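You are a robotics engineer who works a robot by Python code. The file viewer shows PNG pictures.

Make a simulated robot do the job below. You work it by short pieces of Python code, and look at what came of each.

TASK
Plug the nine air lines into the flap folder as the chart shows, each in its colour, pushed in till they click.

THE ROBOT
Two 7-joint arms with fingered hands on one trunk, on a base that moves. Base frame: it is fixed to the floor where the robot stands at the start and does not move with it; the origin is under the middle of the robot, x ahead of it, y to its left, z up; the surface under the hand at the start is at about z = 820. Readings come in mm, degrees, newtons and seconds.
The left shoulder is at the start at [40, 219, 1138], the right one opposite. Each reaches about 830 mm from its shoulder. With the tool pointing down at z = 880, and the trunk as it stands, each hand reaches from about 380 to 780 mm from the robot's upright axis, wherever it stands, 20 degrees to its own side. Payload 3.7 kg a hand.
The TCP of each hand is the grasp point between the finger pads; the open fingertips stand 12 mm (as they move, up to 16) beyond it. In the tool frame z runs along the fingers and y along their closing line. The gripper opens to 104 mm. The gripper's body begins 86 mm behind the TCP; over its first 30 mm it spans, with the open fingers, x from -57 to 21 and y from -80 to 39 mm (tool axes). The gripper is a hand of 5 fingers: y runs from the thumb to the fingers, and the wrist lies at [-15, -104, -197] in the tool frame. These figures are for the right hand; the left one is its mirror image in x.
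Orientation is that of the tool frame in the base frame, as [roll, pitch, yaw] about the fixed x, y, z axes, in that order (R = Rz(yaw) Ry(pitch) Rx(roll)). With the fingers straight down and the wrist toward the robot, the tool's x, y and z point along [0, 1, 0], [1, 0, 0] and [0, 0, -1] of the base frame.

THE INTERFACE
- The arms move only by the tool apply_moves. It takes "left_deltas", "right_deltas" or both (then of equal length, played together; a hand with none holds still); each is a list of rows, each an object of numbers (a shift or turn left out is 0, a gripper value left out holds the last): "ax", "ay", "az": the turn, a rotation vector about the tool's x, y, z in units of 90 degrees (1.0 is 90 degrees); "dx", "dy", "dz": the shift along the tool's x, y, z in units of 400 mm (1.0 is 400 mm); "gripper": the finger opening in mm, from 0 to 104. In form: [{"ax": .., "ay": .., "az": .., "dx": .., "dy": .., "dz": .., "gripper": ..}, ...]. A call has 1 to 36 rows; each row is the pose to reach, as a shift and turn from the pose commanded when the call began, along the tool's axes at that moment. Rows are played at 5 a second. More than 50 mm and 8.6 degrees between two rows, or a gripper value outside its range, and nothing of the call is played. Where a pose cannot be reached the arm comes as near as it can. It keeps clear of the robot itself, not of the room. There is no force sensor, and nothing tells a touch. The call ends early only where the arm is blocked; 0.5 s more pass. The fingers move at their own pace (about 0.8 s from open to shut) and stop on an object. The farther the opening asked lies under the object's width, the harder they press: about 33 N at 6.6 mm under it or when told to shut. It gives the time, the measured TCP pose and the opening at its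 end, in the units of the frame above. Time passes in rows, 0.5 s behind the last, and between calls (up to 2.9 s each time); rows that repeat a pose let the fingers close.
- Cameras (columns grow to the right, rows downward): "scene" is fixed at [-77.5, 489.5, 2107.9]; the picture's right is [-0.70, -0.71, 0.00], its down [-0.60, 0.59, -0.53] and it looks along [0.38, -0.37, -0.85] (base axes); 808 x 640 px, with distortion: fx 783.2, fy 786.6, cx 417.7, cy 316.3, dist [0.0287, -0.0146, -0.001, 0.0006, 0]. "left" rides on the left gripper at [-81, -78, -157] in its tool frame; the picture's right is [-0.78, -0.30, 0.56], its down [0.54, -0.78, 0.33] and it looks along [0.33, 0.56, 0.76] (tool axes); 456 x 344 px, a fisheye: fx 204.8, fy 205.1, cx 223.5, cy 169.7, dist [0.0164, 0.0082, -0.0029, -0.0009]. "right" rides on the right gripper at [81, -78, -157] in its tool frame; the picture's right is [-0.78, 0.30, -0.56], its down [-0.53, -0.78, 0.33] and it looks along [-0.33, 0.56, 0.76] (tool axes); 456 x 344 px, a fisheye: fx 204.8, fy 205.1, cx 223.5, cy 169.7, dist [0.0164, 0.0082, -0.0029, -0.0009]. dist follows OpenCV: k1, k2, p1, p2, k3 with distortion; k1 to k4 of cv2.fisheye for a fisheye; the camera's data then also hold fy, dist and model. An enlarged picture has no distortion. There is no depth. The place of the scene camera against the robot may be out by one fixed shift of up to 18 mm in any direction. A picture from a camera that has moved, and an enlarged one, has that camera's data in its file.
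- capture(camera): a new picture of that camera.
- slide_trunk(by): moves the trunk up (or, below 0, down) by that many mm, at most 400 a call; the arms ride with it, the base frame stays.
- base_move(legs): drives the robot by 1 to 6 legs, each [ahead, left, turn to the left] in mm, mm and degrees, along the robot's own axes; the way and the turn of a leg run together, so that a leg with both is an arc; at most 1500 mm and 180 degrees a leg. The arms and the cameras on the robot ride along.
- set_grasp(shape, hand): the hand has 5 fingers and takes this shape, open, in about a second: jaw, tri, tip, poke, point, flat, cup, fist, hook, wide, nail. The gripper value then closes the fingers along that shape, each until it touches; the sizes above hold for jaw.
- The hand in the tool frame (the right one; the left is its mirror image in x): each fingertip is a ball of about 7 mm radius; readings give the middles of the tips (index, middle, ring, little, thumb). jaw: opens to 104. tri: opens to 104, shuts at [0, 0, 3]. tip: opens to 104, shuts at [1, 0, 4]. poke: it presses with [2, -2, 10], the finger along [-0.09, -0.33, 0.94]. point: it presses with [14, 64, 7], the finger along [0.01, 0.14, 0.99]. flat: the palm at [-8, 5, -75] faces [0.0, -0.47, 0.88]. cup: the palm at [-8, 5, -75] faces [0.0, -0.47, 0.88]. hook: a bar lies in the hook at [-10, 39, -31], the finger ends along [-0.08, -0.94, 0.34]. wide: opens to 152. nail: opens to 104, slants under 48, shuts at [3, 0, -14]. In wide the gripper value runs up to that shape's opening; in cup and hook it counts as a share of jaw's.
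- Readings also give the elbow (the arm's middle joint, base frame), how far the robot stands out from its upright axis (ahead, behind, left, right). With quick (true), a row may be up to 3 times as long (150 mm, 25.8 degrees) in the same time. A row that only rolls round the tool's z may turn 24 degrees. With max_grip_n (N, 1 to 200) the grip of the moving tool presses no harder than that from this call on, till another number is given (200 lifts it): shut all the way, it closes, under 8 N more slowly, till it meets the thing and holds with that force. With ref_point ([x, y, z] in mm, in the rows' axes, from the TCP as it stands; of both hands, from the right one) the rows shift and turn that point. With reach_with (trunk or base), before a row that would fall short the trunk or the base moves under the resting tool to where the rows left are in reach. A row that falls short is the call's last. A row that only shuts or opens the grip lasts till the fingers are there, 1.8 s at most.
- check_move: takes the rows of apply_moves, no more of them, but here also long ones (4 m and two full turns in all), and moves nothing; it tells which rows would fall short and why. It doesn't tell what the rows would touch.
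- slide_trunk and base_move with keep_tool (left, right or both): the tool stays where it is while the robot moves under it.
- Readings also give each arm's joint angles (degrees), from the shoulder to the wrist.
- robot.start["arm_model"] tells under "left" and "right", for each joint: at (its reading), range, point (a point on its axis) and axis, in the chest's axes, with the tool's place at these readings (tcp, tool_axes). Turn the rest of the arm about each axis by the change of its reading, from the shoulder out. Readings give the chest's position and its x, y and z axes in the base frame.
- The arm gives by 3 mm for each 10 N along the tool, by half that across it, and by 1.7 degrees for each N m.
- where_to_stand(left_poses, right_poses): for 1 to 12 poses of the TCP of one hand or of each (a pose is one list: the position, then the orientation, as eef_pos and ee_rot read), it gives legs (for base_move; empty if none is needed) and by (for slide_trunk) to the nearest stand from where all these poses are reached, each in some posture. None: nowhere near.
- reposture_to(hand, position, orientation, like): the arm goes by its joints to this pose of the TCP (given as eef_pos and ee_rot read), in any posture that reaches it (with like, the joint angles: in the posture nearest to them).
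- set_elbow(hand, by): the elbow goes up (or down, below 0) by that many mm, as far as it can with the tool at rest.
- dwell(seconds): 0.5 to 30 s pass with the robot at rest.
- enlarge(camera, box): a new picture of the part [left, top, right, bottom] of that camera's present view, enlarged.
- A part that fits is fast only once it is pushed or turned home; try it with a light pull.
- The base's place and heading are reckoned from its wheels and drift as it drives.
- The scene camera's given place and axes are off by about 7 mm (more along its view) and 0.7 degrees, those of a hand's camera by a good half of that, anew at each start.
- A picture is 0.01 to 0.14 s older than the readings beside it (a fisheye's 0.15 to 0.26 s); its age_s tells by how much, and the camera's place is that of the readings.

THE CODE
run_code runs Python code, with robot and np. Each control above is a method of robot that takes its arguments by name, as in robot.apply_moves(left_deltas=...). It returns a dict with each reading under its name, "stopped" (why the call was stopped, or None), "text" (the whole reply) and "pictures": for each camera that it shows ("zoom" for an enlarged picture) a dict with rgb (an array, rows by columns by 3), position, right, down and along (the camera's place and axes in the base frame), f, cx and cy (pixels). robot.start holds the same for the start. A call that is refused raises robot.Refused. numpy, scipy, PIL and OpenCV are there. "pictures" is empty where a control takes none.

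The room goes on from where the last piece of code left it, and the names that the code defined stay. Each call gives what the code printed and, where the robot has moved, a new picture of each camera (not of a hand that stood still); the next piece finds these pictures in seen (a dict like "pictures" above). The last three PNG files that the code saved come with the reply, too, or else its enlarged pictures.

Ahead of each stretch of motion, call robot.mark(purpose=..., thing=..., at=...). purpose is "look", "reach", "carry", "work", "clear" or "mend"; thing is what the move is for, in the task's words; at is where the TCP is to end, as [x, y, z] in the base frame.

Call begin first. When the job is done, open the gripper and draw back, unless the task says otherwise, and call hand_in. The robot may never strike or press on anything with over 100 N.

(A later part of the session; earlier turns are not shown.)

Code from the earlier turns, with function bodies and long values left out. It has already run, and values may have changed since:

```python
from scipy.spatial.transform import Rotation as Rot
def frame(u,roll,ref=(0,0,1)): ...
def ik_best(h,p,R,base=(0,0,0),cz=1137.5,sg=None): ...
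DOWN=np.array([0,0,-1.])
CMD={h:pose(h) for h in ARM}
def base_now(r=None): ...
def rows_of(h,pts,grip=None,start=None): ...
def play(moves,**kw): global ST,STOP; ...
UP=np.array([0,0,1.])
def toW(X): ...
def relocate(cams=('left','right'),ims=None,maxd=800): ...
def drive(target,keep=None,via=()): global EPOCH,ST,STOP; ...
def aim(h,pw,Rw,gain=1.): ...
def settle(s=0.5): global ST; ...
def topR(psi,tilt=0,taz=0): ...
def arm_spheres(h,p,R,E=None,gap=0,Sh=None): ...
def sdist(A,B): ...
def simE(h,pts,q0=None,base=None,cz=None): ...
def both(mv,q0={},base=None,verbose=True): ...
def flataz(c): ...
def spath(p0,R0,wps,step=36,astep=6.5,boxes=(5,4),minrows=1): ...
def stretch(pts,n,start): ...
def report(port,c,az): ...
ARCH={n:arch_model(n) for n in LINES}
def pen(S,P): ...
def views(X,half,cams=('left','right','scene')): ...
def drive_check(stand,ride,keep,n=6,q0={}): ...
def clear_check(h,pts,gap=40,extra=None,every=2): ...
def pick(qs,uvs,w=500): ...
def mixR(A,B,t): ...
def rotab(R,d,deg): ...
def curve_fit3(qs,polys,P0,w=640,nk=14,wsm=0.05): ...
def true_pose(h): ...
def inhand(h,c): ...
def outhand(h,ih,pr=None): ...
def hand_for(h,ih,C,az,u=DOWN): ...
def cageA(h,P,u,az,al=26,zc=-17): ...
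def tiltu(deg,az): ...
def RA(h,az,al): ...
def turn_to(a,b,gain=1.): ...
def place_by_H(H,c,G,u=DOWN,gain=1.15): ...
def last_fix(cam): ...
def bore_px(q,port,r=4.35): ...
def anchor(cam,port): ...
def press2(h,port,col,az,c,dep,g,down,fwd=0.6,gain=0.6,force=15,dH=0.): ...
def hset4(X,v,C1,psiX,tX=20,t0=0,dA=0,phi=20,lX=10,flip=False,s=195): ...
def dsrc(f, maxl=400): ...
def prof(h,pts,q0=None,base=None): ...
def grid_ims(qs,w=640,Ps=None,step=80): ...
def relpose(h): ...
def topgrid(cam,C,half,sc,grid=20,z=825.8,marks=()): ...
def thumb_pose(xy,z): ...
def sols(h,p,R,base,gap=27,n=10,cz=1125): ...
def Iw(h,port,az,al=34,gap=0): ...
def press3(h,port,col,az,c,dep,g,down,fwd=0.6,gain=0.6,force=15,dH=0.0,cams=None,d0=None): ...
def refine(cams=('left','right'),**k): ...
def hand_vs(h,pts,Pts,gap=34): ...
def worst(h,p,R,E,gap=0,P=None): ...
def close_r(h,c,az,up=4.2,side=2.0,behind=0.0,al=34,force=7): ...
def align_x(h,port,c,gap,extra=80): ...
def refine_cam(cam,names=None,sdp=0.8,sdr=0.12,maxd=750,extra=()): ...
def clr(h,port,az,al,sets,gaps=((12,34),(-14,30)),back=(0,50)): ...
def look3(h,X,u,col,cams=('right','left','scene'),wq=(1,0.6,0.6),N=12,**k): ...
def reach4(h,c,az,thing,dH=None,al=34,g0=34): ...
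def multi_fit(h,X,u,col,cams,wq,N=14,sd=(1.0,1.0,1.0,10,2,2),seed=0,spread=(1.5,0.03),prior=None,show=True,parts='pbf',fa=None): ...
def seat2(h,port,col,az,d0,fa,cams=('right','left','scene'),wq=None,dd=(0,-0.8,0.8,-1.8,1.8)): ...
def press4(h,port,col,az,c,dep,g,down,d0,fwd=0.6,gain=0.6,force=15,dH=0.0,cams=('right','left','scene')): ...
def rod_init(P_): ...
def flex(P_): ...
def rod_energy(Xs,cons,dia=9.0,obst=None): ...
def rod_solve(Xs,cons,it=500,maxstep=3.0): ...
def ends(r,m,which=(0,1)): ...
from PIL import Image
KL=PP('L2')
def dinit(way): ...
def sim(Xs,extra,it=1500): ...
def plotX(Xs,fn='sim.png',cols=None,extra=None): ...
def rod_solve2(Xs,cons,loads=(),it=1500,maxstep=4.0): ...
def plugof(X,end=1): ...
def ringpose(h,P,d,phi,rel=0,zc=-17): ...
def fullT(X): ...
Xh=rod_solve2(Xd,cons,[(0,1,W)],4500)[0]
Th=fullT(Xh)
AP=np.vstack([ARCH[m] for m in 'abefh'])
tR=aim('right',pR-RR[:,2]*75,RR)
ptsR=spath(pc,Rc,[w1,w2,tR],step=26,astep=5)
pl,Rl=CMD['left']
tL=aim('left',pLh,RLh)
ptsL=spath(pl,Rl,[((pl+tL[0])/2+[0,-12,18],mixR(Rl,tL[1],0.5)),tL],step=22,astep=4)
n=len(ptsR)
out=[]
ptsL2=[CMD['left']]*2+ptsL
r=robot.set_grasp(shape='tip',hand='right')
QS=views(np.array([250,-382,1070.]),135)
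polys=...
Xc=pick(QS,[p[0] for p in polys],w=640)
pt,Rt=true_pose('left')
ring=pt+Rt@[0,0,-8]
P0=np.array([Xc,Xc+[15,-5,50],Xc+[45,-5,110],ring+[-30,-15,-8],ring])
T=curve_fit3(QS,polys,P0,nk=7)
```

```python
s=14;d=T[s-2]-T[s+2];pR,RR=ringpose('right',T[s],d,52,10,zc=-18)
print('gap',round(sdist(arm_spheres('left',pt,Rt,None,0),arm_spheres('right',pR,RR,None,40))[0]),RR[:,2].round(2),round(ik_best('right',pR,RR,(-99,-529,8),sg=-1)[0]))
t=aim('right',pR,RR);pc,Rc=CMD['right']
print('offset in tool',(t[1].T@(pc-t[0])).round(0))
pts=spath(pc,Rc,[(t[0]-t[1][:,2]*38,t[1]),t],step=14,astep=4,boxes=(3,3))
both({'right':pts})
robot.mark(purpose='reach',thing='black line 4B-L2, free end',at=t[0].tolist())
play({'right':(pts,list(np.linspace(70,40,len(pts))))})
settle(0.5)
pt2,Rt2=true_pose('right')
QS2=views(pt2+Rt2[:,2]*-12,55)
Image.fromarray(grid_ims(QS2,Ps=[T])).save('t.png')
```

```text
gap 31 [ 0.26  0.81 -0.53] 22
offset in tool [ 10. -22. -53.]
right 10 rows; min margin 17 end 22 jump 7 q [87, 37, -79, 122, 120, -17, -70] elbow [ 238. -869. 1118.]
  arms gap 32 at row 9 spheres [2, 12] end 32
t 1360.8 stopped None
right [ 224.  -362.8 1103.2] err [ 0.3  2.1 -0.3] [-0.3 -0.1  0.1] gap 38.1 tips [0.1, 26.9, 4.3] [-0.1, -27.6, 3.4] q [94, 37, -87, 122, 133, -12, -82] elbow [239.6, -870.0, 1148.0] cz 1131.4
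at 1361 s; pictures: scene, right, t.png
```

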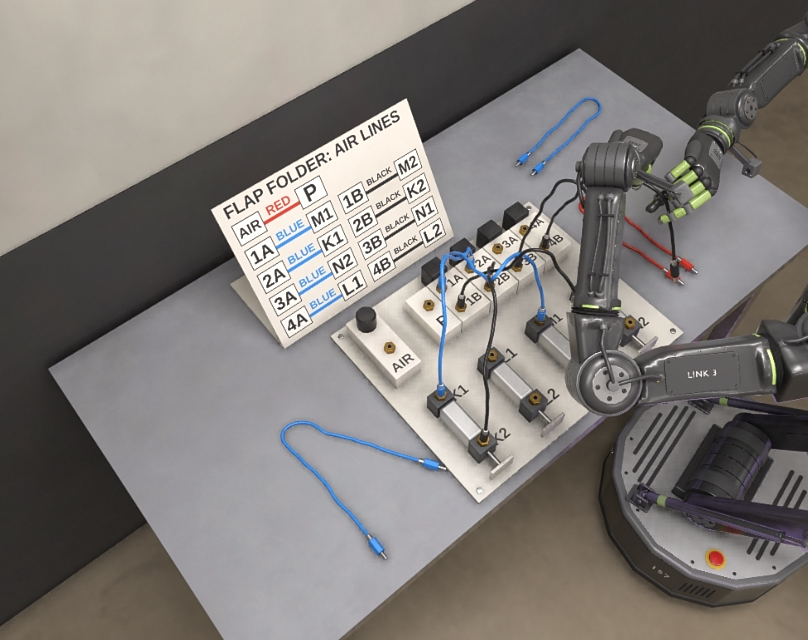

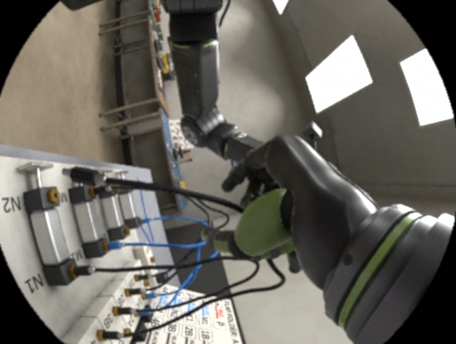

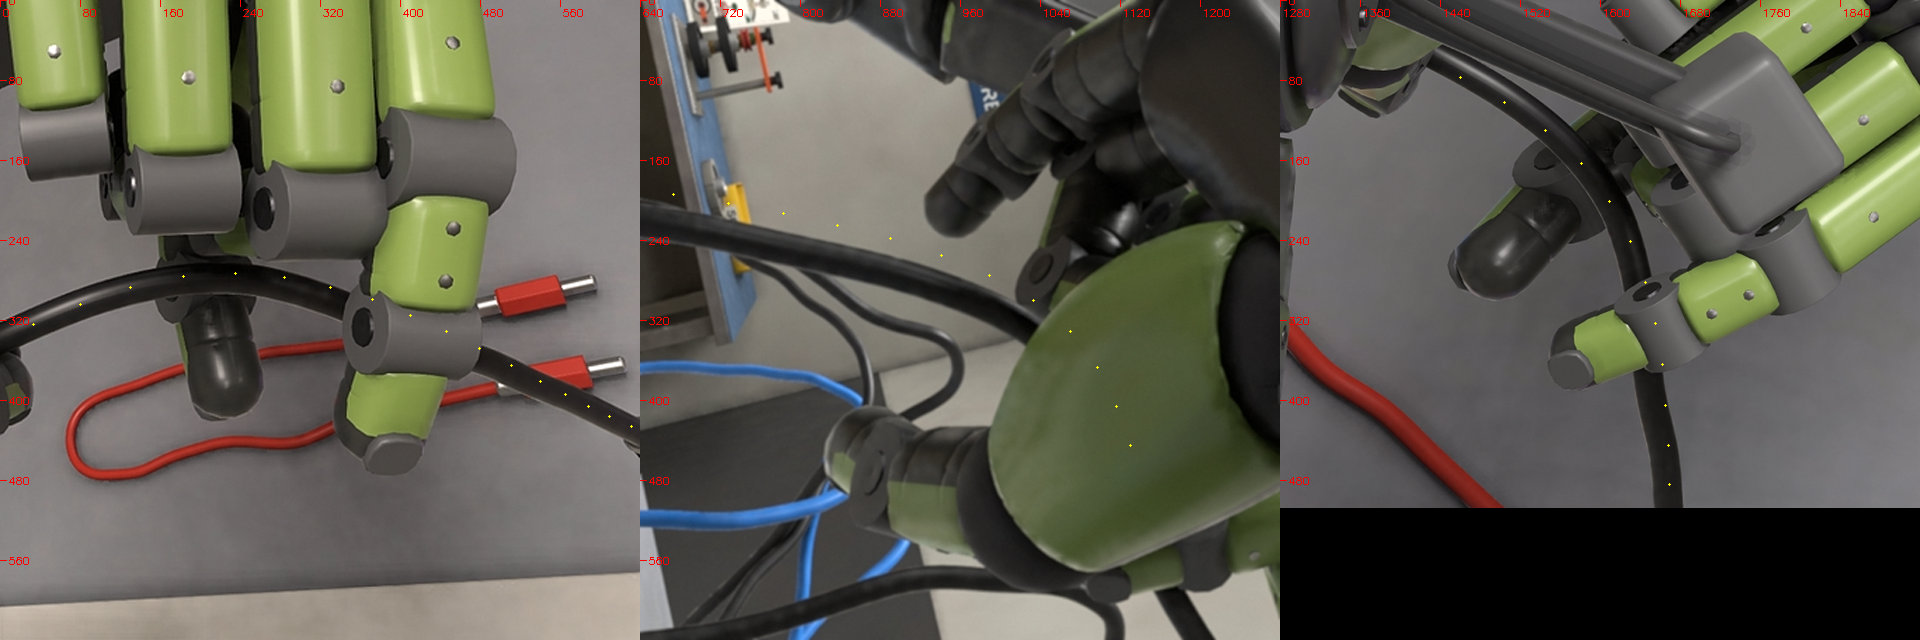

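```python
robot.mark(purpose='reach',thing='black line 4B-L2, free end',at=CMD['right'][0].tolist())
r=play({'right':([CMD['right']],0)},max_grip_n=200)
print(r['right_finger_gap'])
assert r['right_finger_gap']<2
pl,Rl=CMD['left']
up=(pl-Rl[:,2]*60,Rl)
far=aim('left',np.array([235,-200,1215.]),topR(-70,20,110))
ptsL=spath(pl,Rl,[up,far],step=28,astep=5)
both({'left':ptsL});clear_check('left',ptsL,50)
robot.mark(purpose='clear',thing='black line 4B-L2',at=far[0].tolist())
play({'left':([(pl,Rl)]+ptsL,50)})
settle(0.5)
QS=views(np.array([260,-375,1060.]),150)
Image.fromarray(grid_ims(QS,Ps=[T])).save('t.png')
```

```text
t 1363.4 stopped None
right [ 224.  -363.  1103.3] err [ 0.3  1.9 -0.2] [-0.3 -0.1 -0. ] gap 0.0 tips [3.6, 4.2, 4.2] [-2.3, -2.4, 1.8] q [94, 37, -87, 122, 134, -12, -82] elbow [239.6, -870.0, 1148.0] cz 1131.4
0.0
left 16 rows; min margin 23 end 23 jump 4 q [92, 69, -46, 93, 135, -92, -33] elbow [ -15.   10. 1151.]
  arms gap 32 at row 0 spheres [2, 12] end 153
left (tube, chart/knob, lowest): [(-48, 396, 1061), (-55, 409, 1075), (-70, 432, 1101), (-88, 447, 1089), (-102, 468, 1084), (-94, 458, 1088), (-95, 454, 1090), (-96, 453, 1091)]
t 1368.7 stopped None
left [ 223.  -196.7 1211.8] err [-1.8 -0.3 -1. ] [-0.1 -0.1  0.2] gap 51.0 tips [0.2, 31.6, 3.6] [-0.6, -34.7, 2.9] q [85, 67, -35, 94, 132, -95, -30] elbow [-1.7, 4.8, 1138.0] cz 1130.4
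at 1369 s; pictures: scene, right, left, t.png
```

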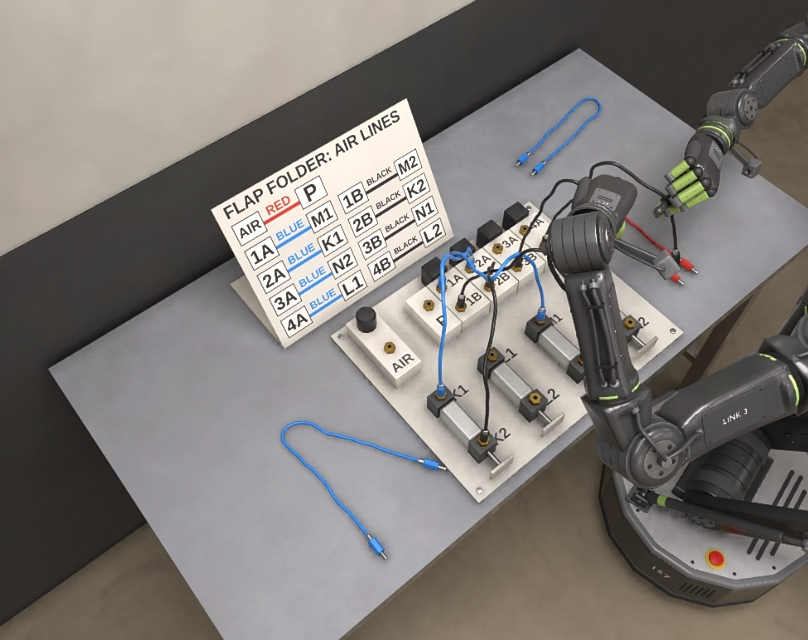

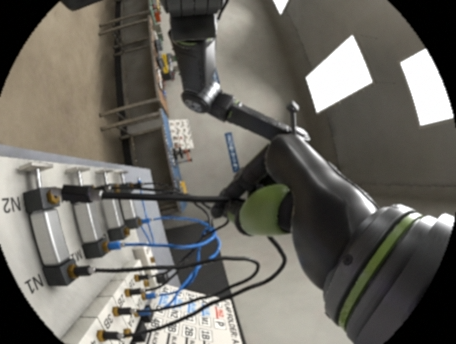

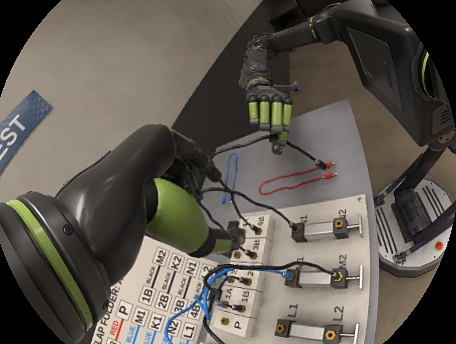

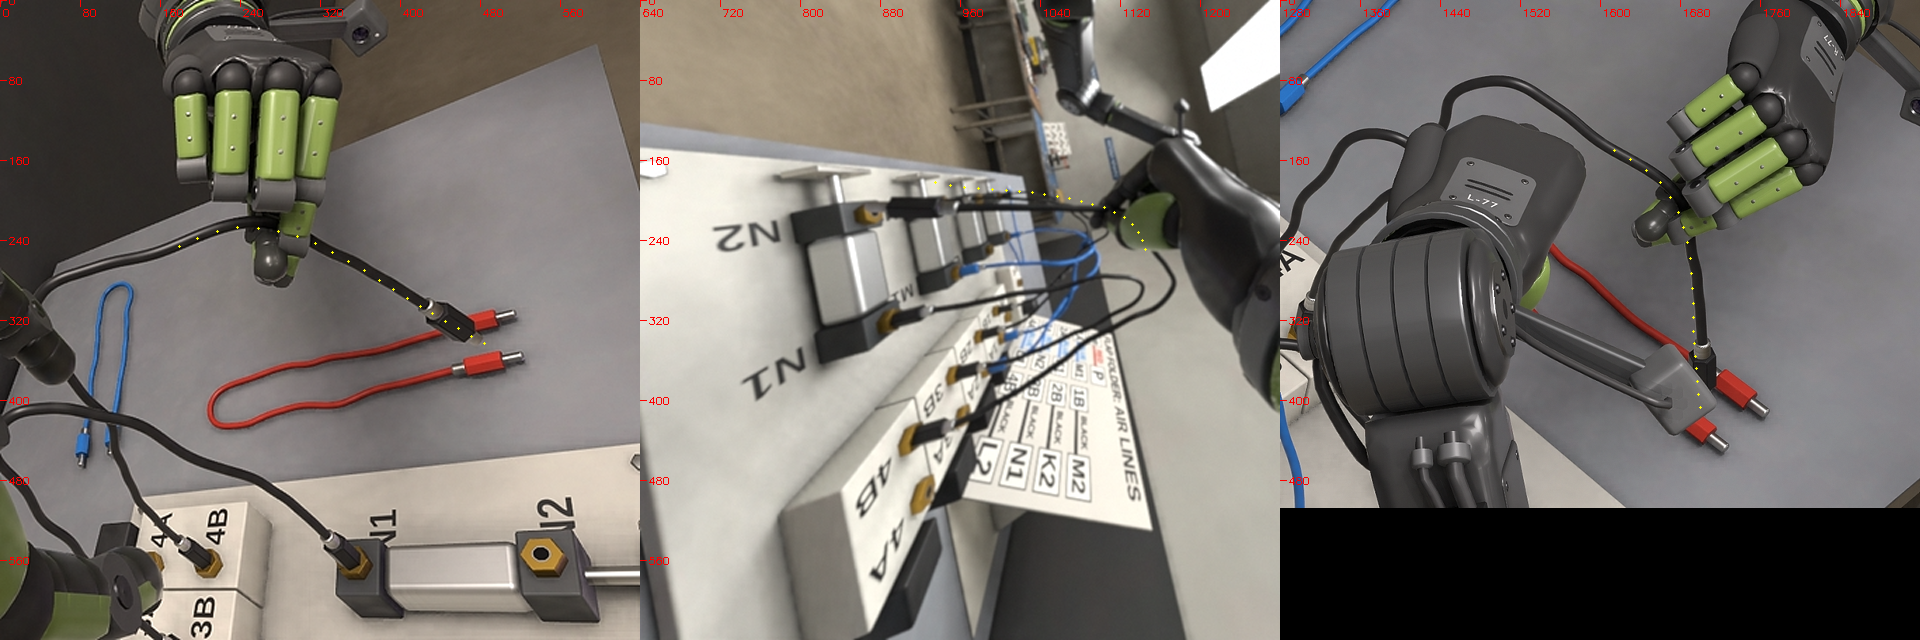

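```python
dsrc(drive_check)
try:
    drive_check((-280,-277,0),['left'],['right'])
except Exception as e:
    print('ERR',e)
```

```text
drive_check (stand, ride, keep, n=6, q0={})
  base_now ()/0 0 [] ->b0; np .vstack ARCH get_iter m swap l0 swap get_iter for_iter ->m; LINES m [] 0 [] DONE contains_op pop_jump_if_tr jump_backward ARCH m [] list_append jump_backward end_for swap ->m; ()/1 ->AP;
  np .linspace 0 1 n ()/3 get_iter for_iter ->t;
  b0 np .array stand ()/1 b0 - t * + ->b; Rz np .radians b 2 [] b0 2 [] - ()/1 ()/1 ->Rb; m0 ->S; l0 ->o;
  list ride .items ()/0 ()/1 list keep .items ()/0 ()/1 + get_iter for_iter unpack_sequenc ->h; unpack_sequenc ->('p', 'R');
  ('h', 'ride') contains_op pop_jump_if_fa np .r_ b None 2 binary_slice 0 t2 [] ('Rb', 'p') np .r_ b0 None 2 binary_slice 0 t2 [] - @ + ->('p', 'Rb'); R @ ->R;
  ik_best ('h', 'p') ('R', 'b') -1 ('sg',) ()/5 unpack_sequenc ->m; ->Q; ->E; arm_spheres ('h', 'p') R E 40 ()/5 ('S', 'h') store_subscr ('o', 'h') p .round ()/0 'm' round m ()/1 'arch' round pen ('S', 'h') [] AP ()/2 .max ()/0 ()/1 'st' round static_gap ('S', 'h') [] ()/1 ()/1 l8 += ->o; jump_backward
  end_for
  print b .round ()/0 l1 o list_extend 'arms' list_append round sdist S 'left' [] S 'right' [] ()/2 0 [] ()/1 list_append ()/6 ()/0 jump_backward
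  end_for RETNone
  swap
  swap ->m; reraise
ERR 'list' object has no attribute 'items'
at 1369 s; pictures: none, as the robot has not moved
```

```python
drive_check((-280,-277,0),{'left':CMD['left']},{'right':CMD['right']})
pr,Rr=true_pose('right');print(pr,Rr.round(2))
b2=(-290,-277,0)
ringpts=[([205,-315,1092],[-0.8,0.2,-0.55],50,12),([188,-235,1068],[-0.6,0.65,-0.45],48,18),([198,-168,1045],[-0.2,0.9,-0.4],45,20)]
WPS=[ringpose('right',P,d,phi,rel,zc=-10) for P,d,phi,rel in ringpts]
pts=spath(pr,Rr,WPS,step=20,astep=4)
O=simE('right',pts,base=b2)
print([(round(o[0][5]),round(o[2]) if len(o)>2 else None) for o in O])
print([round(-pen(arm_spheres('right',p,R,None,0),AP).max()) for p,R in pts])
```

```text
[-115. -519.    7.] left [ 225. -196. 1213.] m 26 arch -103 st 460 right [ 224. -365. 1103.] m 22 arch -92 st 425 arms 148
[-148. -471.    6.] left [ 200. -157. 1213.] m 26 arch -125 st 461 right [ 224. -365. 1103.] m 26 arch -92 st 425 arms 177
[-181. -422.    4.] left [ 175. -118. 1213.] m 26 arch -144 st 467 right [ 224. -365. 1103.] m 32 arch -92 st 425 arms 212
[-214. -374.    3.] left [ 150.  -78. 1213.] m 26 arch -174 st 477 right [ 224. -365. 1103.] m 36 arch -92 st 425 arms 248
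[-247. -325.    1.] left [ 125.  -40. 1213.] m 26 arch -209 st 491 right [ 224. -365. 1103.] m 35 arch -92 st 425 arms 287
[-280. -277.    0.] left [  99.   -1. 1213.] m 26 arch -235 st 510 right [ 224. -365. 1103.] m 32 arch -92 st 425 arms 328
[ 236.98036461 -371.06471385 1102.42532599] [[-0.71 -0.65  0.27]
 [-0.21  0.55  0.81]
 [-0.67  0.51 -0.53]]
[(-78, 13), (-82, 24), (-80, 25), (-78, 26), (-75, 28), (-71, 30), (-67, 33), (-61, 34), (-55, 34), (-49, 35), (-42, 38), (-35, 39), (-29, 35), (-23, 32), (-22, 29), (-27, 27), (-34, 25), (-41, 23), (-47, 22), (-52, 21), (-56, 21), (-61, 20), (-65, 21), (-70, 22), (-73, 24), (-76, 25), (-78, 25), (-80, 25), (-80, 24), (-80, 24)]
[90, 90, 89, 89, 89, 89, 90, 91, 94, 96, 99, 95, 87, 78, 70, 62, 55, 47, 41, 35, 30, 26, 24, 23, 23, 24, 26, 27, 27, 27]
at 1369 s; pictures: none, as the robot has not moved
```

```python
robot.mark(purpose='carry',thing='black line 4B-L2, free plug to L2',at=CMD['right'][0].tolist())
drive((-282,-277,0),keep='right')
r=robot.set_grasp(shape='tri',hand='left');ST=r
ALLOW={}
ims=[];relocate(ims=ims)
print(ST['right_joint angles'],ST['left_joint angles'])
pr,Rr=true_pose('right');print(pr,true_pose('left')[0])
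QS=views(np.array([260,-375,1060.]),150)
Image.fromarray(grid_ims(QS,Ps=[T])).save('t.png')
```

```text
legs [[-164.7, 264.4, -8.0]] now [-289.3 -269.1   -1. ] stopped None t 1376.0 [('left', [89.0, 4.0, 1211.0]), ('right', [225.0, -368.0, 1103.0])]
drift [ 10.08 -10.19   0.7 ] n [('left', 8), ('right', 3)] rms 2.75
[78.5, 42.4, -62.6, 73.9, 155.1, -75.9, -114.5] [87.9, 67.1, -37.7, 93.0, 133.1, -94.6, -30.3]
[ 235.19979088 -375.8774965  1101.00249622] [  93.94413716   -0.92790938 1214.46094391]
at 1384 s; pictures: scene, right, left, t.png
```

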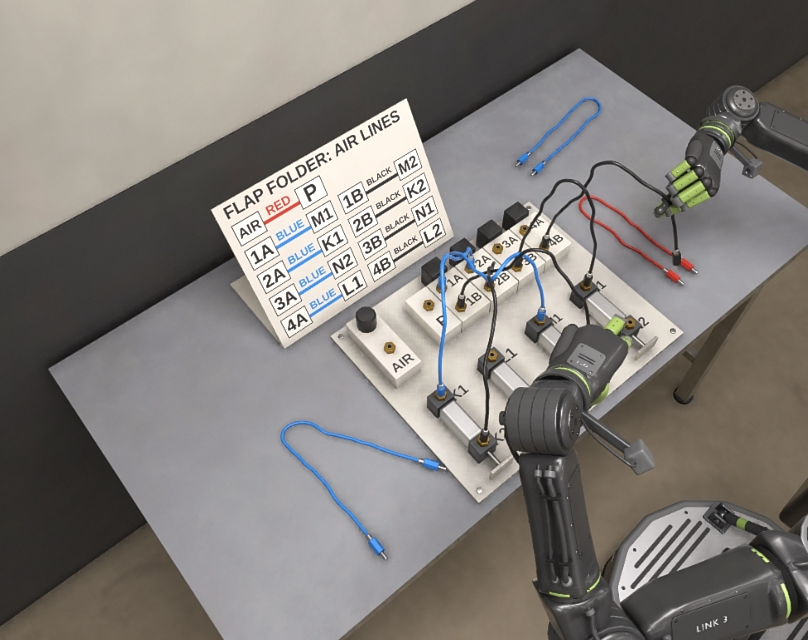

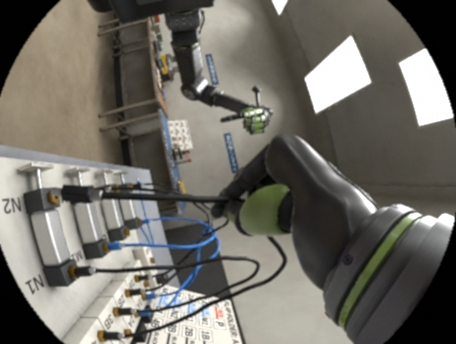

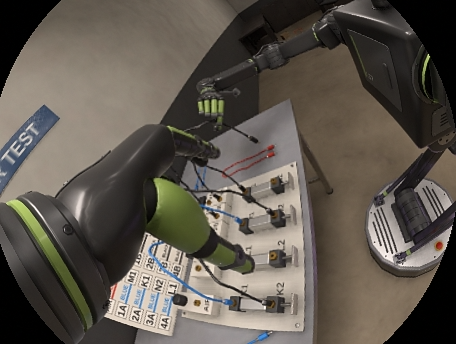

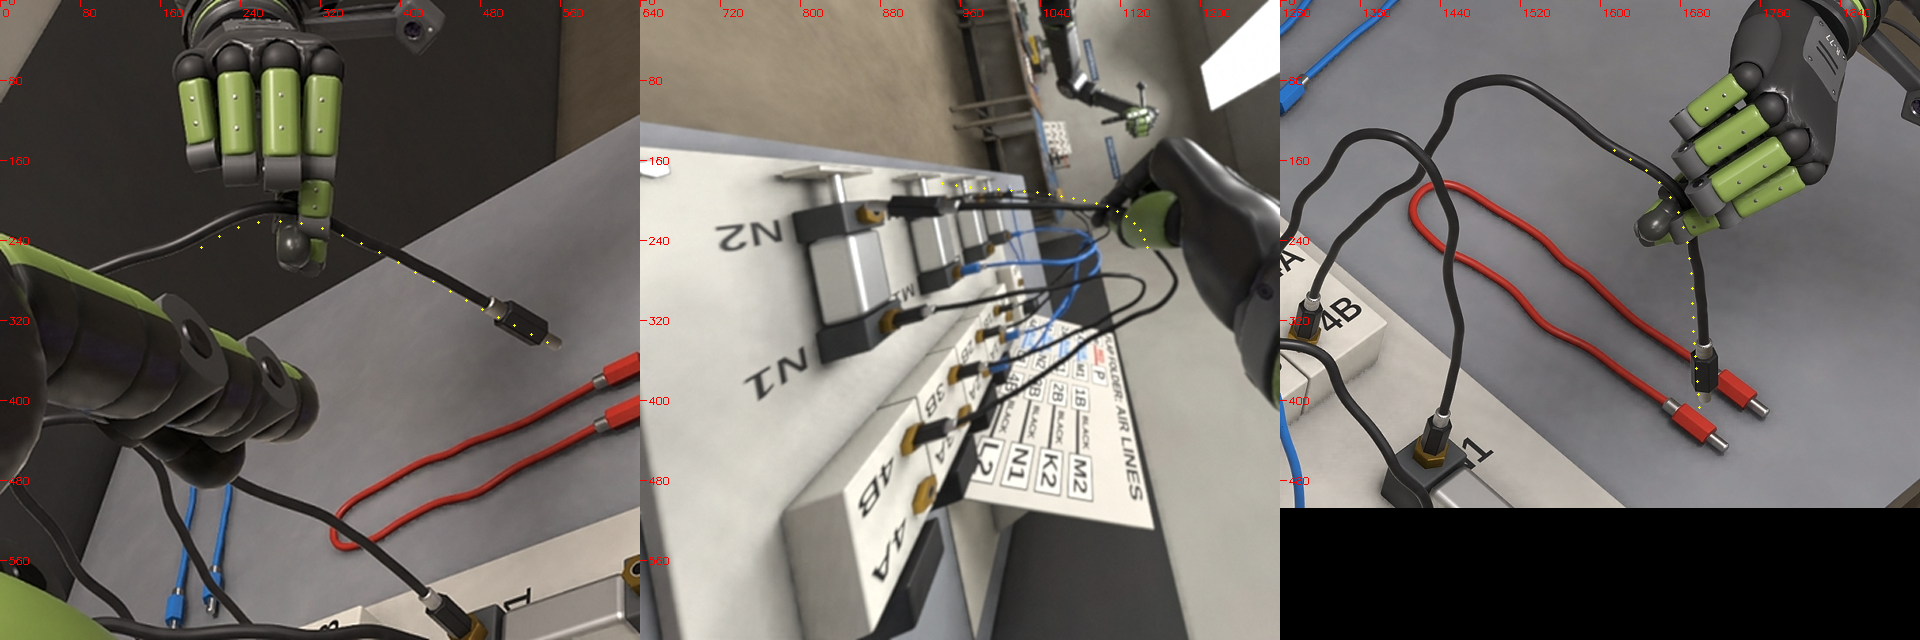

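```python
ringpts=[([180,-352,1078],[-0.85,0.0,-0.5],50,10),([155,-285,1064],[-0.85,0.3,-0.42],50,12),([165,-212,1054],[-0.6,0.68,-0.42],48,18),([198,-168,1048],[-0.25,0.88,-0.4],45,20)]
WPS=[aim('right',*ringpose('right',P,d,phi,rel,zc=-10)) for P,d,phi,rel in ringpts]
ptsR=spath(*CMD['right'],WPS,step=17,astep=3.5)
_,pI,RI=Iw('left','L2',138,26,3.5)
uT=np.array([-0.15,0.55,-0.82]);uT/=np.linalg.norm(uT)
Q=turn_to(DOWN,uT,1.0);cG=np.array([175,-85,965.]);pG=cG+Q@(pI-(KL+UP*30.5));RG=Q@RI
print(RG.round(2))
tL=aim('left',pG-RG[:,2]*85+[-10,25,0],RG)
ptsL=stretch(spath(*CMD['left'],[tL],step=20,astep=4),len(ptsR),CMD['left'])
q=both({'right':ptsR,'left':ptsL});clear_check('right',ptsR,0);clear_check('left',ptsL,40)
print(tL[0])
```

```text
[[ 0.44 -0.69  0.57]
 [-0.72 -0.65 -0.23]
 [ 0.53 -0.31 -0.79]]
right 34 rows; min margin 17 end 26 jump 20 q [61, 8, -64, 118, 2, -79, 46] elbow [  27. -518.  981.]
left 34 rows; min margin 18 end 23 jump 6 q [64, 66, -36, 116, 115, -92, -100] elbow [-108.  235. 1080.]
  arms gap 76 at row 33 spheres [16, 24] end 76
right (tube, chart/knob, lowest): [(-93, 431, 984), (-98, 436, 976), (-108, 446, 963), (-118, 455, 949), (-124, 463, 935), (-121, 470, 931), (-103, 475, 944), (-87, 477, 965), (-73, 463, 956), (-60, 449, 917), (-51, 436, 910), (-45, 423, 904), (-38, 410, 914), (-34, 397, 925), (-31, 386, 922), (-30, 381, 921), (-30, 379, 921)]
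left (tube, chart/knob, lowest): [(-234, 510, 1077), (-231, 507, 1075), (-224, 501, 1070), (-213, 492, 1064), (-202, 482, 1056), (-190, 472, 1058), (-179, 462, 1050), (-168, 452, 1053), (-158, 443, 1044), (-148, 435, 1048), (-139, 427, 1039), (-131, 419, 1044), (-125, 412, 1036), (-120, 407, 1028), (-117, 403, 1023), (-116, 402, 1019), (-116, 401, 1017)]
[ 109.34212297  -37.06431263 1034.93324655]
at 1387 s; pictures: none, as the robot has not moved
```

```python
r=robot.check_move(right_deltas=rows_of('right',ptsR,[None]*len(ptsR)));print(r['text'][:300])
robot.mark(purpose='carry',thing='black line 4B-L2, free plug to L2',at=WPS[-1][0].tolist())
play({'right':(ptsR,None),'left':(ptsL,list(np.linspace(90,36,len(ptsL))))})
settle(0.8)
ALLOW={}
refine(('left','right'))
QS=views(np.array([195,-120,990.]),130)
Image.fromarray(grid_ims(QS)).save('t.png')
```

```text
every row is in reach
right fingertips at the last pose, as now bent (base frame): [[190.0, -157.0, 1039.0], [162.0, -178.0, 1086.0], [164.0, -195.0, 1093.0], [167.0, -207.0, 1096.0], [202.0, -160.0, 1048.0]]
!! time: 1395.1
left_eef_pos: [106.3, -28.8, 1061.5]
left_ee_rot: [-167.2, -31.1, -47.1]
left_finger_gap: 49.3
left_shape: tri
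left_fingertips: [[-8.6, 32.5, 4.7], [8.7, 31.7, 3.7], [25.0, -7.3, -56.2], [37.0, -8.1, -62.0], [-0.1, -33.3, 3.3]]
left_joint angles: [68.5, 66.5, -37.1, 112.0, 120.4, -93.5, -91.4]
left_elbow: [-107.5, 237.6, 1090.0]
right_eef_pos: [168.8, -184.3, 1045.6]
right_ee_rot: [137.2, 11.2, 136.7]
right_finger_gap: 0.0
right_shape: tip
right_fingertips: [[4.5, -5.7, -0.9], [-8.5, -2.3, -57.7], [-24.6, -4.7, -65.8], [-36.9, -6.6, -70.1], [-6.1, 5.3, -2.0]]
right_joint angles: [143.6, -1.2, -146.5, 125.6, 164.1, 53.7, -23.3]
right_elbow: [-53.8, -473.0, 1370.0]
right hand out of reach, approached as far as the arm can: row 26 (row 26: joint 3, 5 at its end (1 is at the shoulder); short by 5.0 mm and 3.0 degrees)
left joints allow a turn about the tool's z of: [120.0, -90.0]
right joints allow a turn about the tool's z of: [0.0, -40.0]
trunk travel left (down, up): [-364.0, 108.0]
robot x, y, heading: [-289.2, -269.2, -1.0]
stands out: [482.0, 366.0, 583.0, 279.0]
chest position: [-289.8, -265.8, 1126.7]
chest axes: [[0.9999, -0.0164, -0.0014], [0.0164, 0.9999, -0.0017], [0.0015, 0.0017, 1.0]]
t 1395.1 stopped None
right [ 168.8 -184.3 1045.6] err [-27.8 -26.8   3.4] [-0.6 -2.7 17.6] gap 0.0 tips [4.5, -5.7, -0.9] [-6.1, 5.3, -2.0] q [144, -1, -146, 126, 164, 54, -23] elbow [-53.8, -473.0, 1370.0] cz 1126.7
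left [ 106.3  -28.8 1061.5] err [-3.   8.3 26.6] [-3.8  6.4  7.8] gap 49.3 tips [-8.6, 32.5, 4.7] [-0.1, -33.3, 3.3] q [68, 66, -37, 112, 120, -94, -91] elbow [-107.5, 237.6, 1090.0] cz 1126.7
Traceback (most recent call last):
  File "code545", line 3, in <module>
    play({'right':(ptsR,None),'left':(ptsL,list(np.linspace(90,36,len(ptsL))))})
    ~~~~^^^^^^^^^^^^^^^^^^^^^^^^^^^^^^^^^^^^^^^^^^^^^^^^^^^^^^^^^^^^^^^^^^^^^^^^
RuntimeError: move stopped
at 1395 s; pictures: scene, right, left
```

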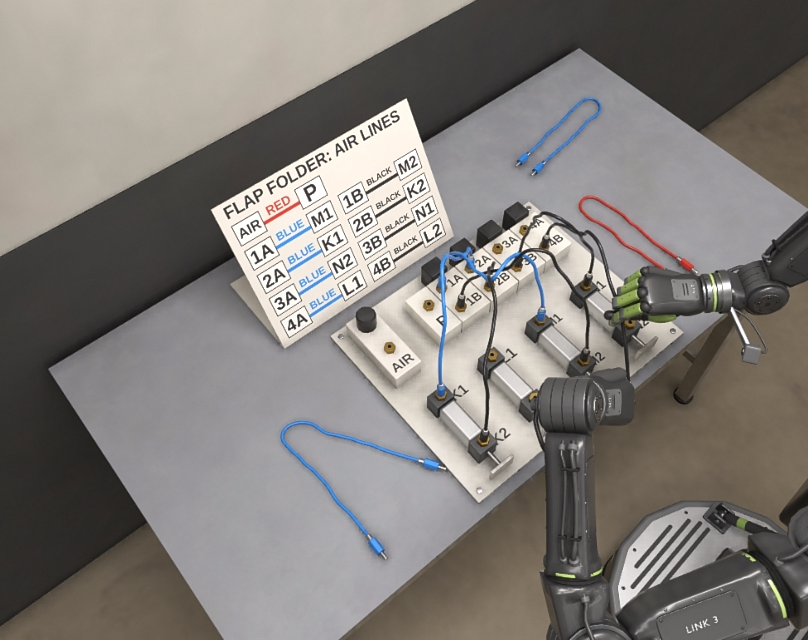

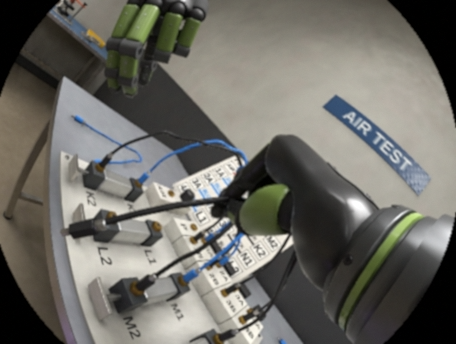

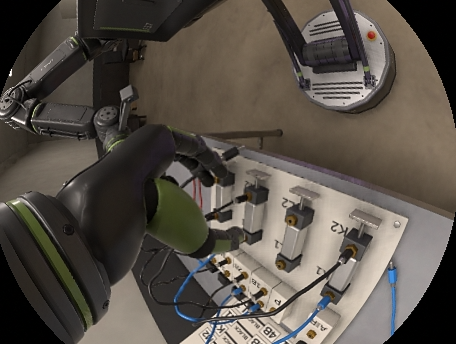

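```python
refine(('left','right'))
QS=views(np.array([170,-160,990.]),130)
Image.fromarray(grid_ims(QS)).save('t.png')
pr,Rr=true_pose('right');print(pr,Rr.round(2))
b=base_now()[0];print(b)
for ax,nm in ((UP,'yaw'),(Rr[:,0],'tx'),(Rr[:,1],'ty'),(Rr[:,2],'tz')):
    o=[]
    for a in (-40,-25,-12,0,12,25,40):
        R=rotab(Rr,ax,a)
        o.append(round(ik_best('right',np.array([195,-160,1040.]),R,b,sg=1)[0]))
    print(nm,o)
```

```text
left fix [ 0.67  0.66  0.12  0.   -0.04  0.03] ['AIR', 'L1', 'L2', '3A', '4A', 'K2', 'K1', 'M2'] worst 0.1
right fix [ 2.01  3.52  2.   -0.07 -0.   -0.01] ['P', 'L1', 'M2', 'L2', 'M1', 'K2', '3B'] worst 0.22
[ 178.89003649 -186.7867743  1047.6330372 ] [[-0.72  0.4   0.56]
 [ 0.66  0.63  0.4 ]
 [-0.19  0.67 -0.72]]
[-289.8 -267.9   -1. ]
yaw [16, 10, -8, 4, 19, 37, 51]
tx [38, 29, 12, 4, 16, 38, 32]
ty [13, 0, -13, 4, 20, 31, 49]
tz [26, 19, 14, 4, -8, -8, 7]
at 1395 s; pictures: t.png
```

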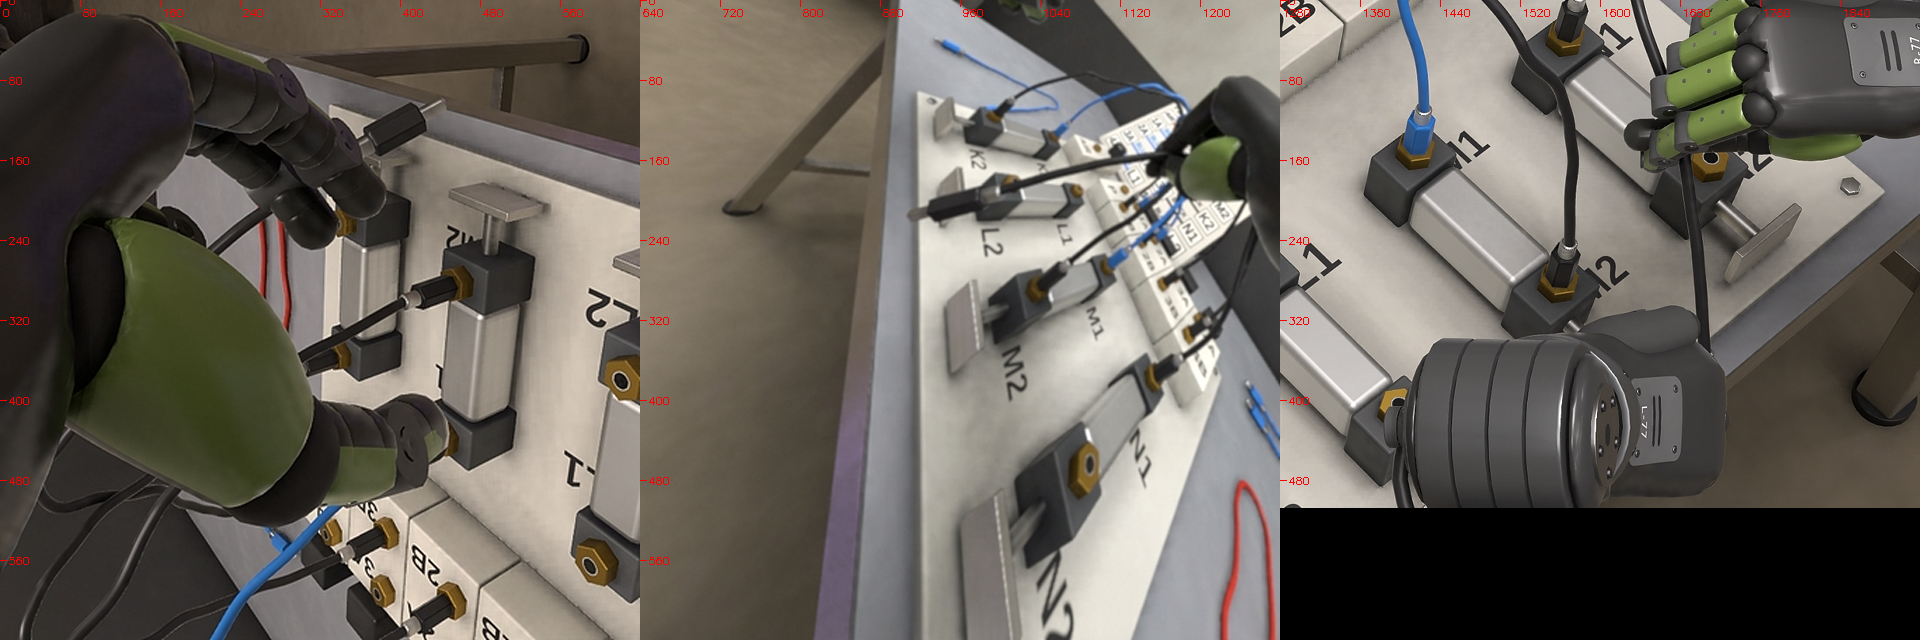

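```python
Xc=pick(QS,[(395,126),(955,207),None],w=640);Xt=pick(QS,[(440,104),(911,216),None],w=640)
u=(Xt-Xc)/np.linalg.norm(Xt-Xc);print(u.round(2),np.linalg.norm(Xc-pr))
for tx in (-45,-35,-25,0,25):
  for yaw in (-15,0,15):
    R=rotab(rotab(Rr,Rr[:,0],tx),UP,yaw)
    m,Q_,E_=ik_best('right',np.array([210,-150,1040.]),R,b,sg=1)
    print(tx,yaw,round(m),np.round(Q_),R[:,2].round(2),'arch',round(-pen(arm_spheres('right',np.array([210,-150,1040.]),R,None,0),AP).max()))
```

```text
picked [  92.7 -155.4  956.2] [0.4 0.4]
picked [  83.3 -146.7  936.4] [0.4 0.4]
[-0.4   0.37 -0.84] 129.5462967096911
-45 -15 41 [  67.   18. -100.  102.  107.   64.  -67.] [ 0.85  0.53 -0.04] arch 34
-45 0 45 [  70.   22. -101.   98.   93.   54.  -42.] [ 0.68  0.73 -0.04] arch 25
-45 15 46 [ 69.  23. -97.  89.  68.  49. -11.] [ 0.47  0.88 -0.04] arch 16
-35 -15 35 [  81.   17. -110.  109.  128.   71.  -71.] [ 0.85  0.49 -0.21] arch 35
-35 0 39 [  77.   24. -105.  105.  111.   50.  -53.] [ 0.69  0.69 -0.21] arch 29
-35 15 48 [ 73.  27. -97.  96.  79.  37. -18.] [ 0.49  0.85 -0.21] arch 19
-25 -15 23 [ 62.  20. -85. 114. 141.  55. -99.] [ 0.82  0.44 -0.37] arch 36
-25 0 33 [  86.   25. -108.  111.  131.   48.  -62.] [ 0.68  0.63 -0.37] arch 31
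-25 15 42 [  84.   28. -105.  102.   99.   32.  -29.] [ 0.49  0.79 -0.37] arch 22
0 -15 -5 [ 127.   -0. -130.  115. -169.   61.  -54.] [ 0.65  0.24 -0.72] arch 36
0 0 4 [  49.   10.  -50.  114. -160.   56. -163.] [ 0.56  0.4  -0.72] arch 33
0 15 21 [  78.   27.  -80.  107. -143.   24. -146.] [ 0.44  0.54 -0.72] arch 25
25 -15 31 [ 102.    8.  -91.  102. -132.   70. -115.] [ 0.36  0.01 -0.93] arch 25
25 0 37 [ 101.   14.  -91.  102. -127.   55. -131.] [ 0.34  0.1  -0.93] arch 22
25 15 29 [ 119.   14. -115.   98. -105.   22. -143.] [ 0.3   0.19 -0.93] arch 22
at 1395 s; pictures: none, as the robot has not moved
```

```python
R2=rotab(rotab(Rr,Rr[:,0],-22),UP,8)
t=aim('right',np.array([216,-147,1040.]),R2)
pc,Rc=CMD['right']
ptsR=spath(pc,Rc,[(pc+[3,5,0],mixR(Rc,t[1],0.4)),t],step=10,astep=3)
uT=np.array([-0.28,0.45,-0.85]);uT/=np.linalg.norm(uT)
Q=turn_to(DOWN,uT,1.0);cG=np.array([150,-85,950.]);pG=cG+Q@(pI-(KL+UP*30.5));RG=Q@RI
tL=aim('left',pG-RG[:,2]*72+[-5,18,0],RG)
ptsL=stretch(spath(*CMD['left'],[tL],step=14,astep=3),len(ptsR),CMD['left'])
q=both({'right':ptsR,'left':ptsL});clear_check('right',ptsR,0);clear_check('left',ptsL,40)
print(tL[0],RG.round(2))
# plug sweep against the left hand
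o=[]
for i,(p,R) in enumerate(ptsL):
    f_=np.linalg.norm(ptsR[i][0]-pc)/np.linalg.norm(t[0]-pc);cP=Xc*(1-f_)+cG*f_
    o.append(round(-pen(arm_spheres('left',toW(p),R,None,40),np.array([cP-uT*z for z in range(-27,70,8)])).max()))
print(o)
```

```text
right 17 rows; min margin 0 end 24 jump 7 q [102, 21, -123, 109, 127, 49, -43] elbow [  44. -587. 1177.]
left 17 rows; min margin 23 end 26 jump 3 q [57, 67, -34, 114, 120, -89, -99] elbow [-118.  238. 1068.]
  arms gap 102 at row 9 spheres [17, 3] end 104
right (tube, chart/knob, lowest): [(-41, 416, 1030), (-41, 416, 1030), (-40, 415, 1030), (-38, 413, 1030), (-34, 404, 1019), (-31, 389, 1000), (-26, 375, 987), (-25, 368, 980), (-24, 366, 979)]
left (tube, chart/knob, lowest): [(-125, 413, 1037), (-124, 412, 1036), (-123, 411, 1032), (-121, 408, 1027), (-119, 405, 1020), (-117, 403, 1012), (-116, 402, 1006), (-116, 401, 1002), (-116, 401, 1001)]
[ 103.00107951  -41.98968695 1014.80920005] [[ 0.54 -0.69  0.48]
 [-0.64 -0.71 -0.29]
 [ 0.54 -0.15 -0.83]]
[124, 124, 123, 121, 118, 114, 108, 102, 93, 83, 76, 71, 70, 69, 69, 70, 70]
at 1395 s; pictures: none, as the robot has not moved
```

```python
robot.mark(purpose='carry',thing='black line 4B-L2, free plug to L2',at=t[0].tolist())
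play({'right':(ptsR,None),'left':(ptsL,list(np.linspace(49,36,len(ptsL))))})
settle(0.8)
refine(('left','right'))
QS=views(np.array([170,-110,975.]),100)
Image.fromarray(grid_ims(QS)).save('t.png')
```

```text
t 1399.4 stopped None
right [ 207.4 -143.6 1037.9] err [ 1.   1.4 -0.1] [-0.2 -0.1 -0.1] gap 0.0 tips [4.5, -5.7, -0.9] [-6.1, 5.3, -2.0] q [104, 19, -126, 109, 128, 52, -40] elbow [45.0, -578.5, 1193.7] cz 1128.3
left [ 102.5  -42.8 1013.2] err [-0.5 -0.8 -1.6] [0.3 0.  0.1] gap 36.9 tips [-9.3, 25.0, 4.2] [-0.4, -25.9, 2.7] q [60, 68, -38, 114, 120, -88, -100] elbow [-121.5, 239.5, 1076.1] cz 1128.3
left fix [ 1.55  0.34 -0.42  0.03  0.01  0.07] ['L1', 'L2', '3A', '4A', 'N2', 'K2', 'K1', 'M2'] worst 0.08
right fix [ 2.53  4.11  2.87 -0.19  0.17  0.  ] ['L1', 'L2', 'K2', 'K1', '1A'] worst 0.23
at 1400 s; pictures: scene, right, left, t.png
```

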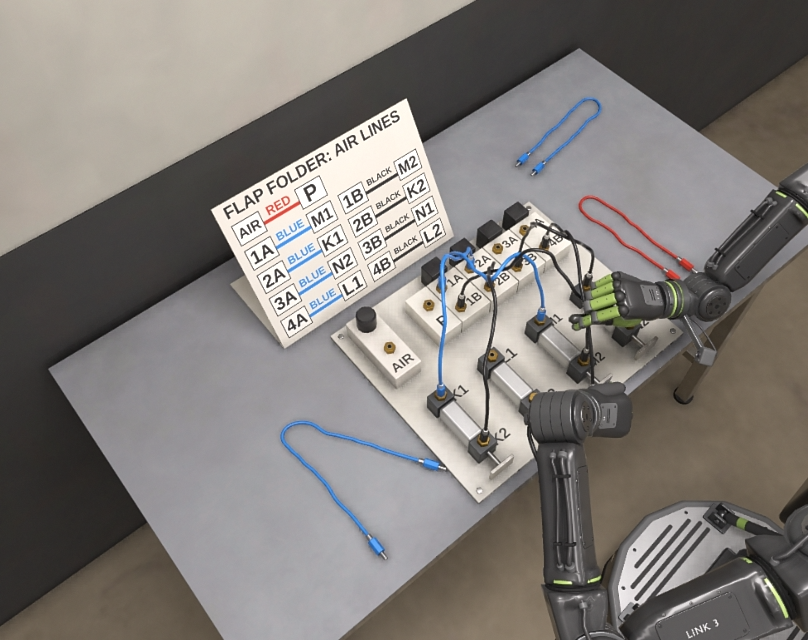

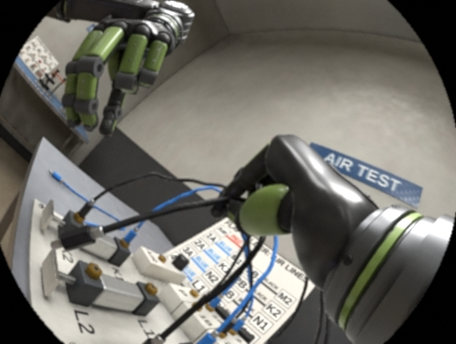

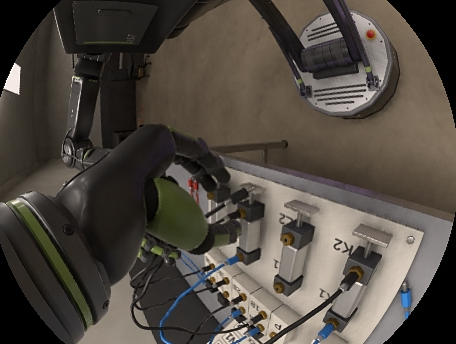

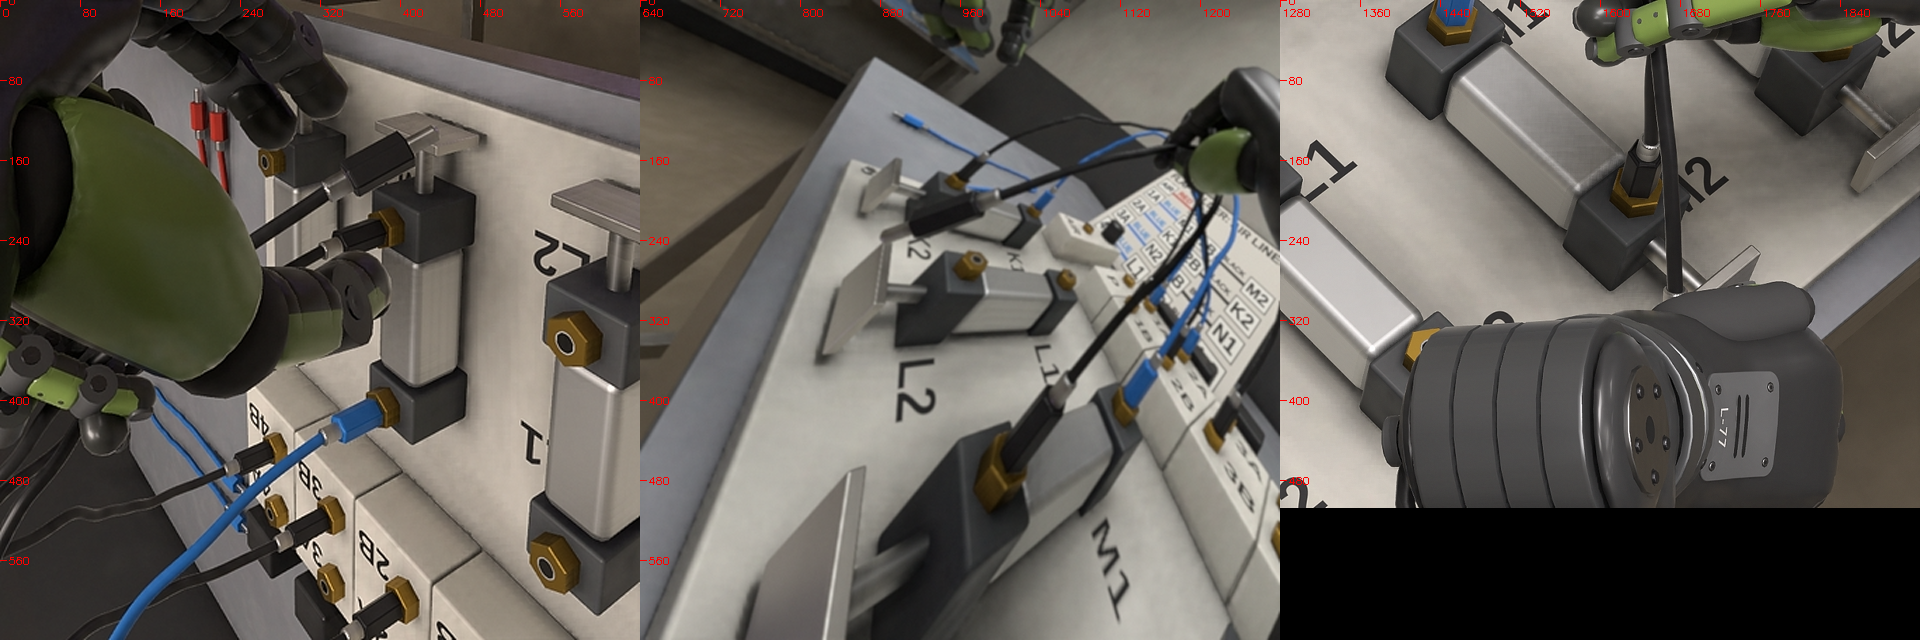

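```python
PORT='L2';AZ=138
Xc=pick(QS,[(378,163),(940,215),None],w=640);Xt=pick(QS,[(434,131),(884,238),None],w=640)
u=(Xt-Xc)/np.linalg.norm(Xt-Xc);print(u.round(2))
c=look3('left',Xc,u,'black',cams=('left','right'),wq=(1,0.8))
print(c)
dsrc(flataz);dsrc(report);dsrc(turn_to);dsrc(frame)
```

```text
picked [ 133.9 -118.2  939.6] [1.8 1.8]
picked [ 125.4 -111.2  918. ] [0.1 0.1]
[-0.35  0.29 -0.89]
left fix [ 1.6   0.32 -0.57  0.02  0.01  0.07] ['L1', 'L2', '3A', '4A', 'N2', 'K2', 'K1', 'M2'] worst 0.09
right fix [ 2.65  4.15  3.02 -0.21  0.19  0.01] ['L1', 'L2', 'K2', 'K1', '1A', 'AIR'] worst 0.19
0.802 [ 135.7 -118.6  941.2] [-0.373  0.31  -0.875] 49
0.802 [ 135.8 -118.6  941.2] [-0.373  0.31  -0.874] 49
0.801 [ 135.7 -118.6  941.2] [-0.373  0.31  -0.875] 52
0.801 [ 135.8 -118.6  941.2] [-0.373  0.31  -0.874] 49
axis ahead of the grip 89.2, sideways 38.7, grip above centre 30.7, alpha 27.7 beta 9.9 | tips (up,fwd,side) [[17.8, -93.8, -15.9], [33.8, -86.2, -13.7], [35.0, -91.0, -64.6]]
L2 tip: forward -41.05 sideways -83.15 height 33.50 | lean forward -27.8 sideways -1.1
(array([ 135.74862447, -118.60935448,  941.22080764]), array([-0.37310198,  0.30964223, -0.87459511]), array([0.24197911, 0.9425148 , 0.23046035]), array([ 0.89567908, -0.12564853, -0.42658109]))
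flataz (c)
  np .cos np .pi 6 / ()/1 c 2 [] * 0.5 c 3 [] * + ->fl; np .degrees np .arctan2 fl 1 [] fl 0 [] ()/2 ()/1 60 % RET
report (port, c, az)
  c 0 [] 27 c 1 [] * + portpos port BOARD ()/2 - ->e; hv az ()/1 neg ->D; np .cross UP D ()/2 ->S;
  print port 'tip: forward %.2f sideways %.2f height %.2f | lean forward %.1f sideways %.1f' ('e', 'D') @ ('e', 'S') @ e 2 [] np .degrees c 1 [] D @ ()/1 np .degrees c 1 [] S @ ()/1 t5 % ()/2 e RET
turn_to (a, b, gain=1.0)
  a np .linalg .norm a ()/1 / ->a; np .array b float ()/2 np .linalg .norm b ()/1 / ->b; np .cross ('a', 'b') ()/2 ->r; Rot .from_rotvec r np .linalg .norm r ()/1 / np .arcsin np .linalg .norm r ()/1 ()/1 * gain * ()/1 .as_matrix ()/0 RET
frame (u, roll, ref=(0, 0, 1))
  np .array u float ()/2 ->('u', 'u'); np .linalg .norm u ()/1 /= ->u; np .array ref float ()/2 ->ref;
  np .cross ('ref', 'u') ()/2 ->('a', 'a'); np .linalg .norm a ()/1 /= ->a; np .cross ('u', 'a') ()/2 ->b;
  u np .cos roll ()/1 a * np .sin roll ()/1 b * + np .sin roll ()/1 neg a * np .cos roll ()/1 b * + t3 RET
at 1400 s; pictures: t.png
```

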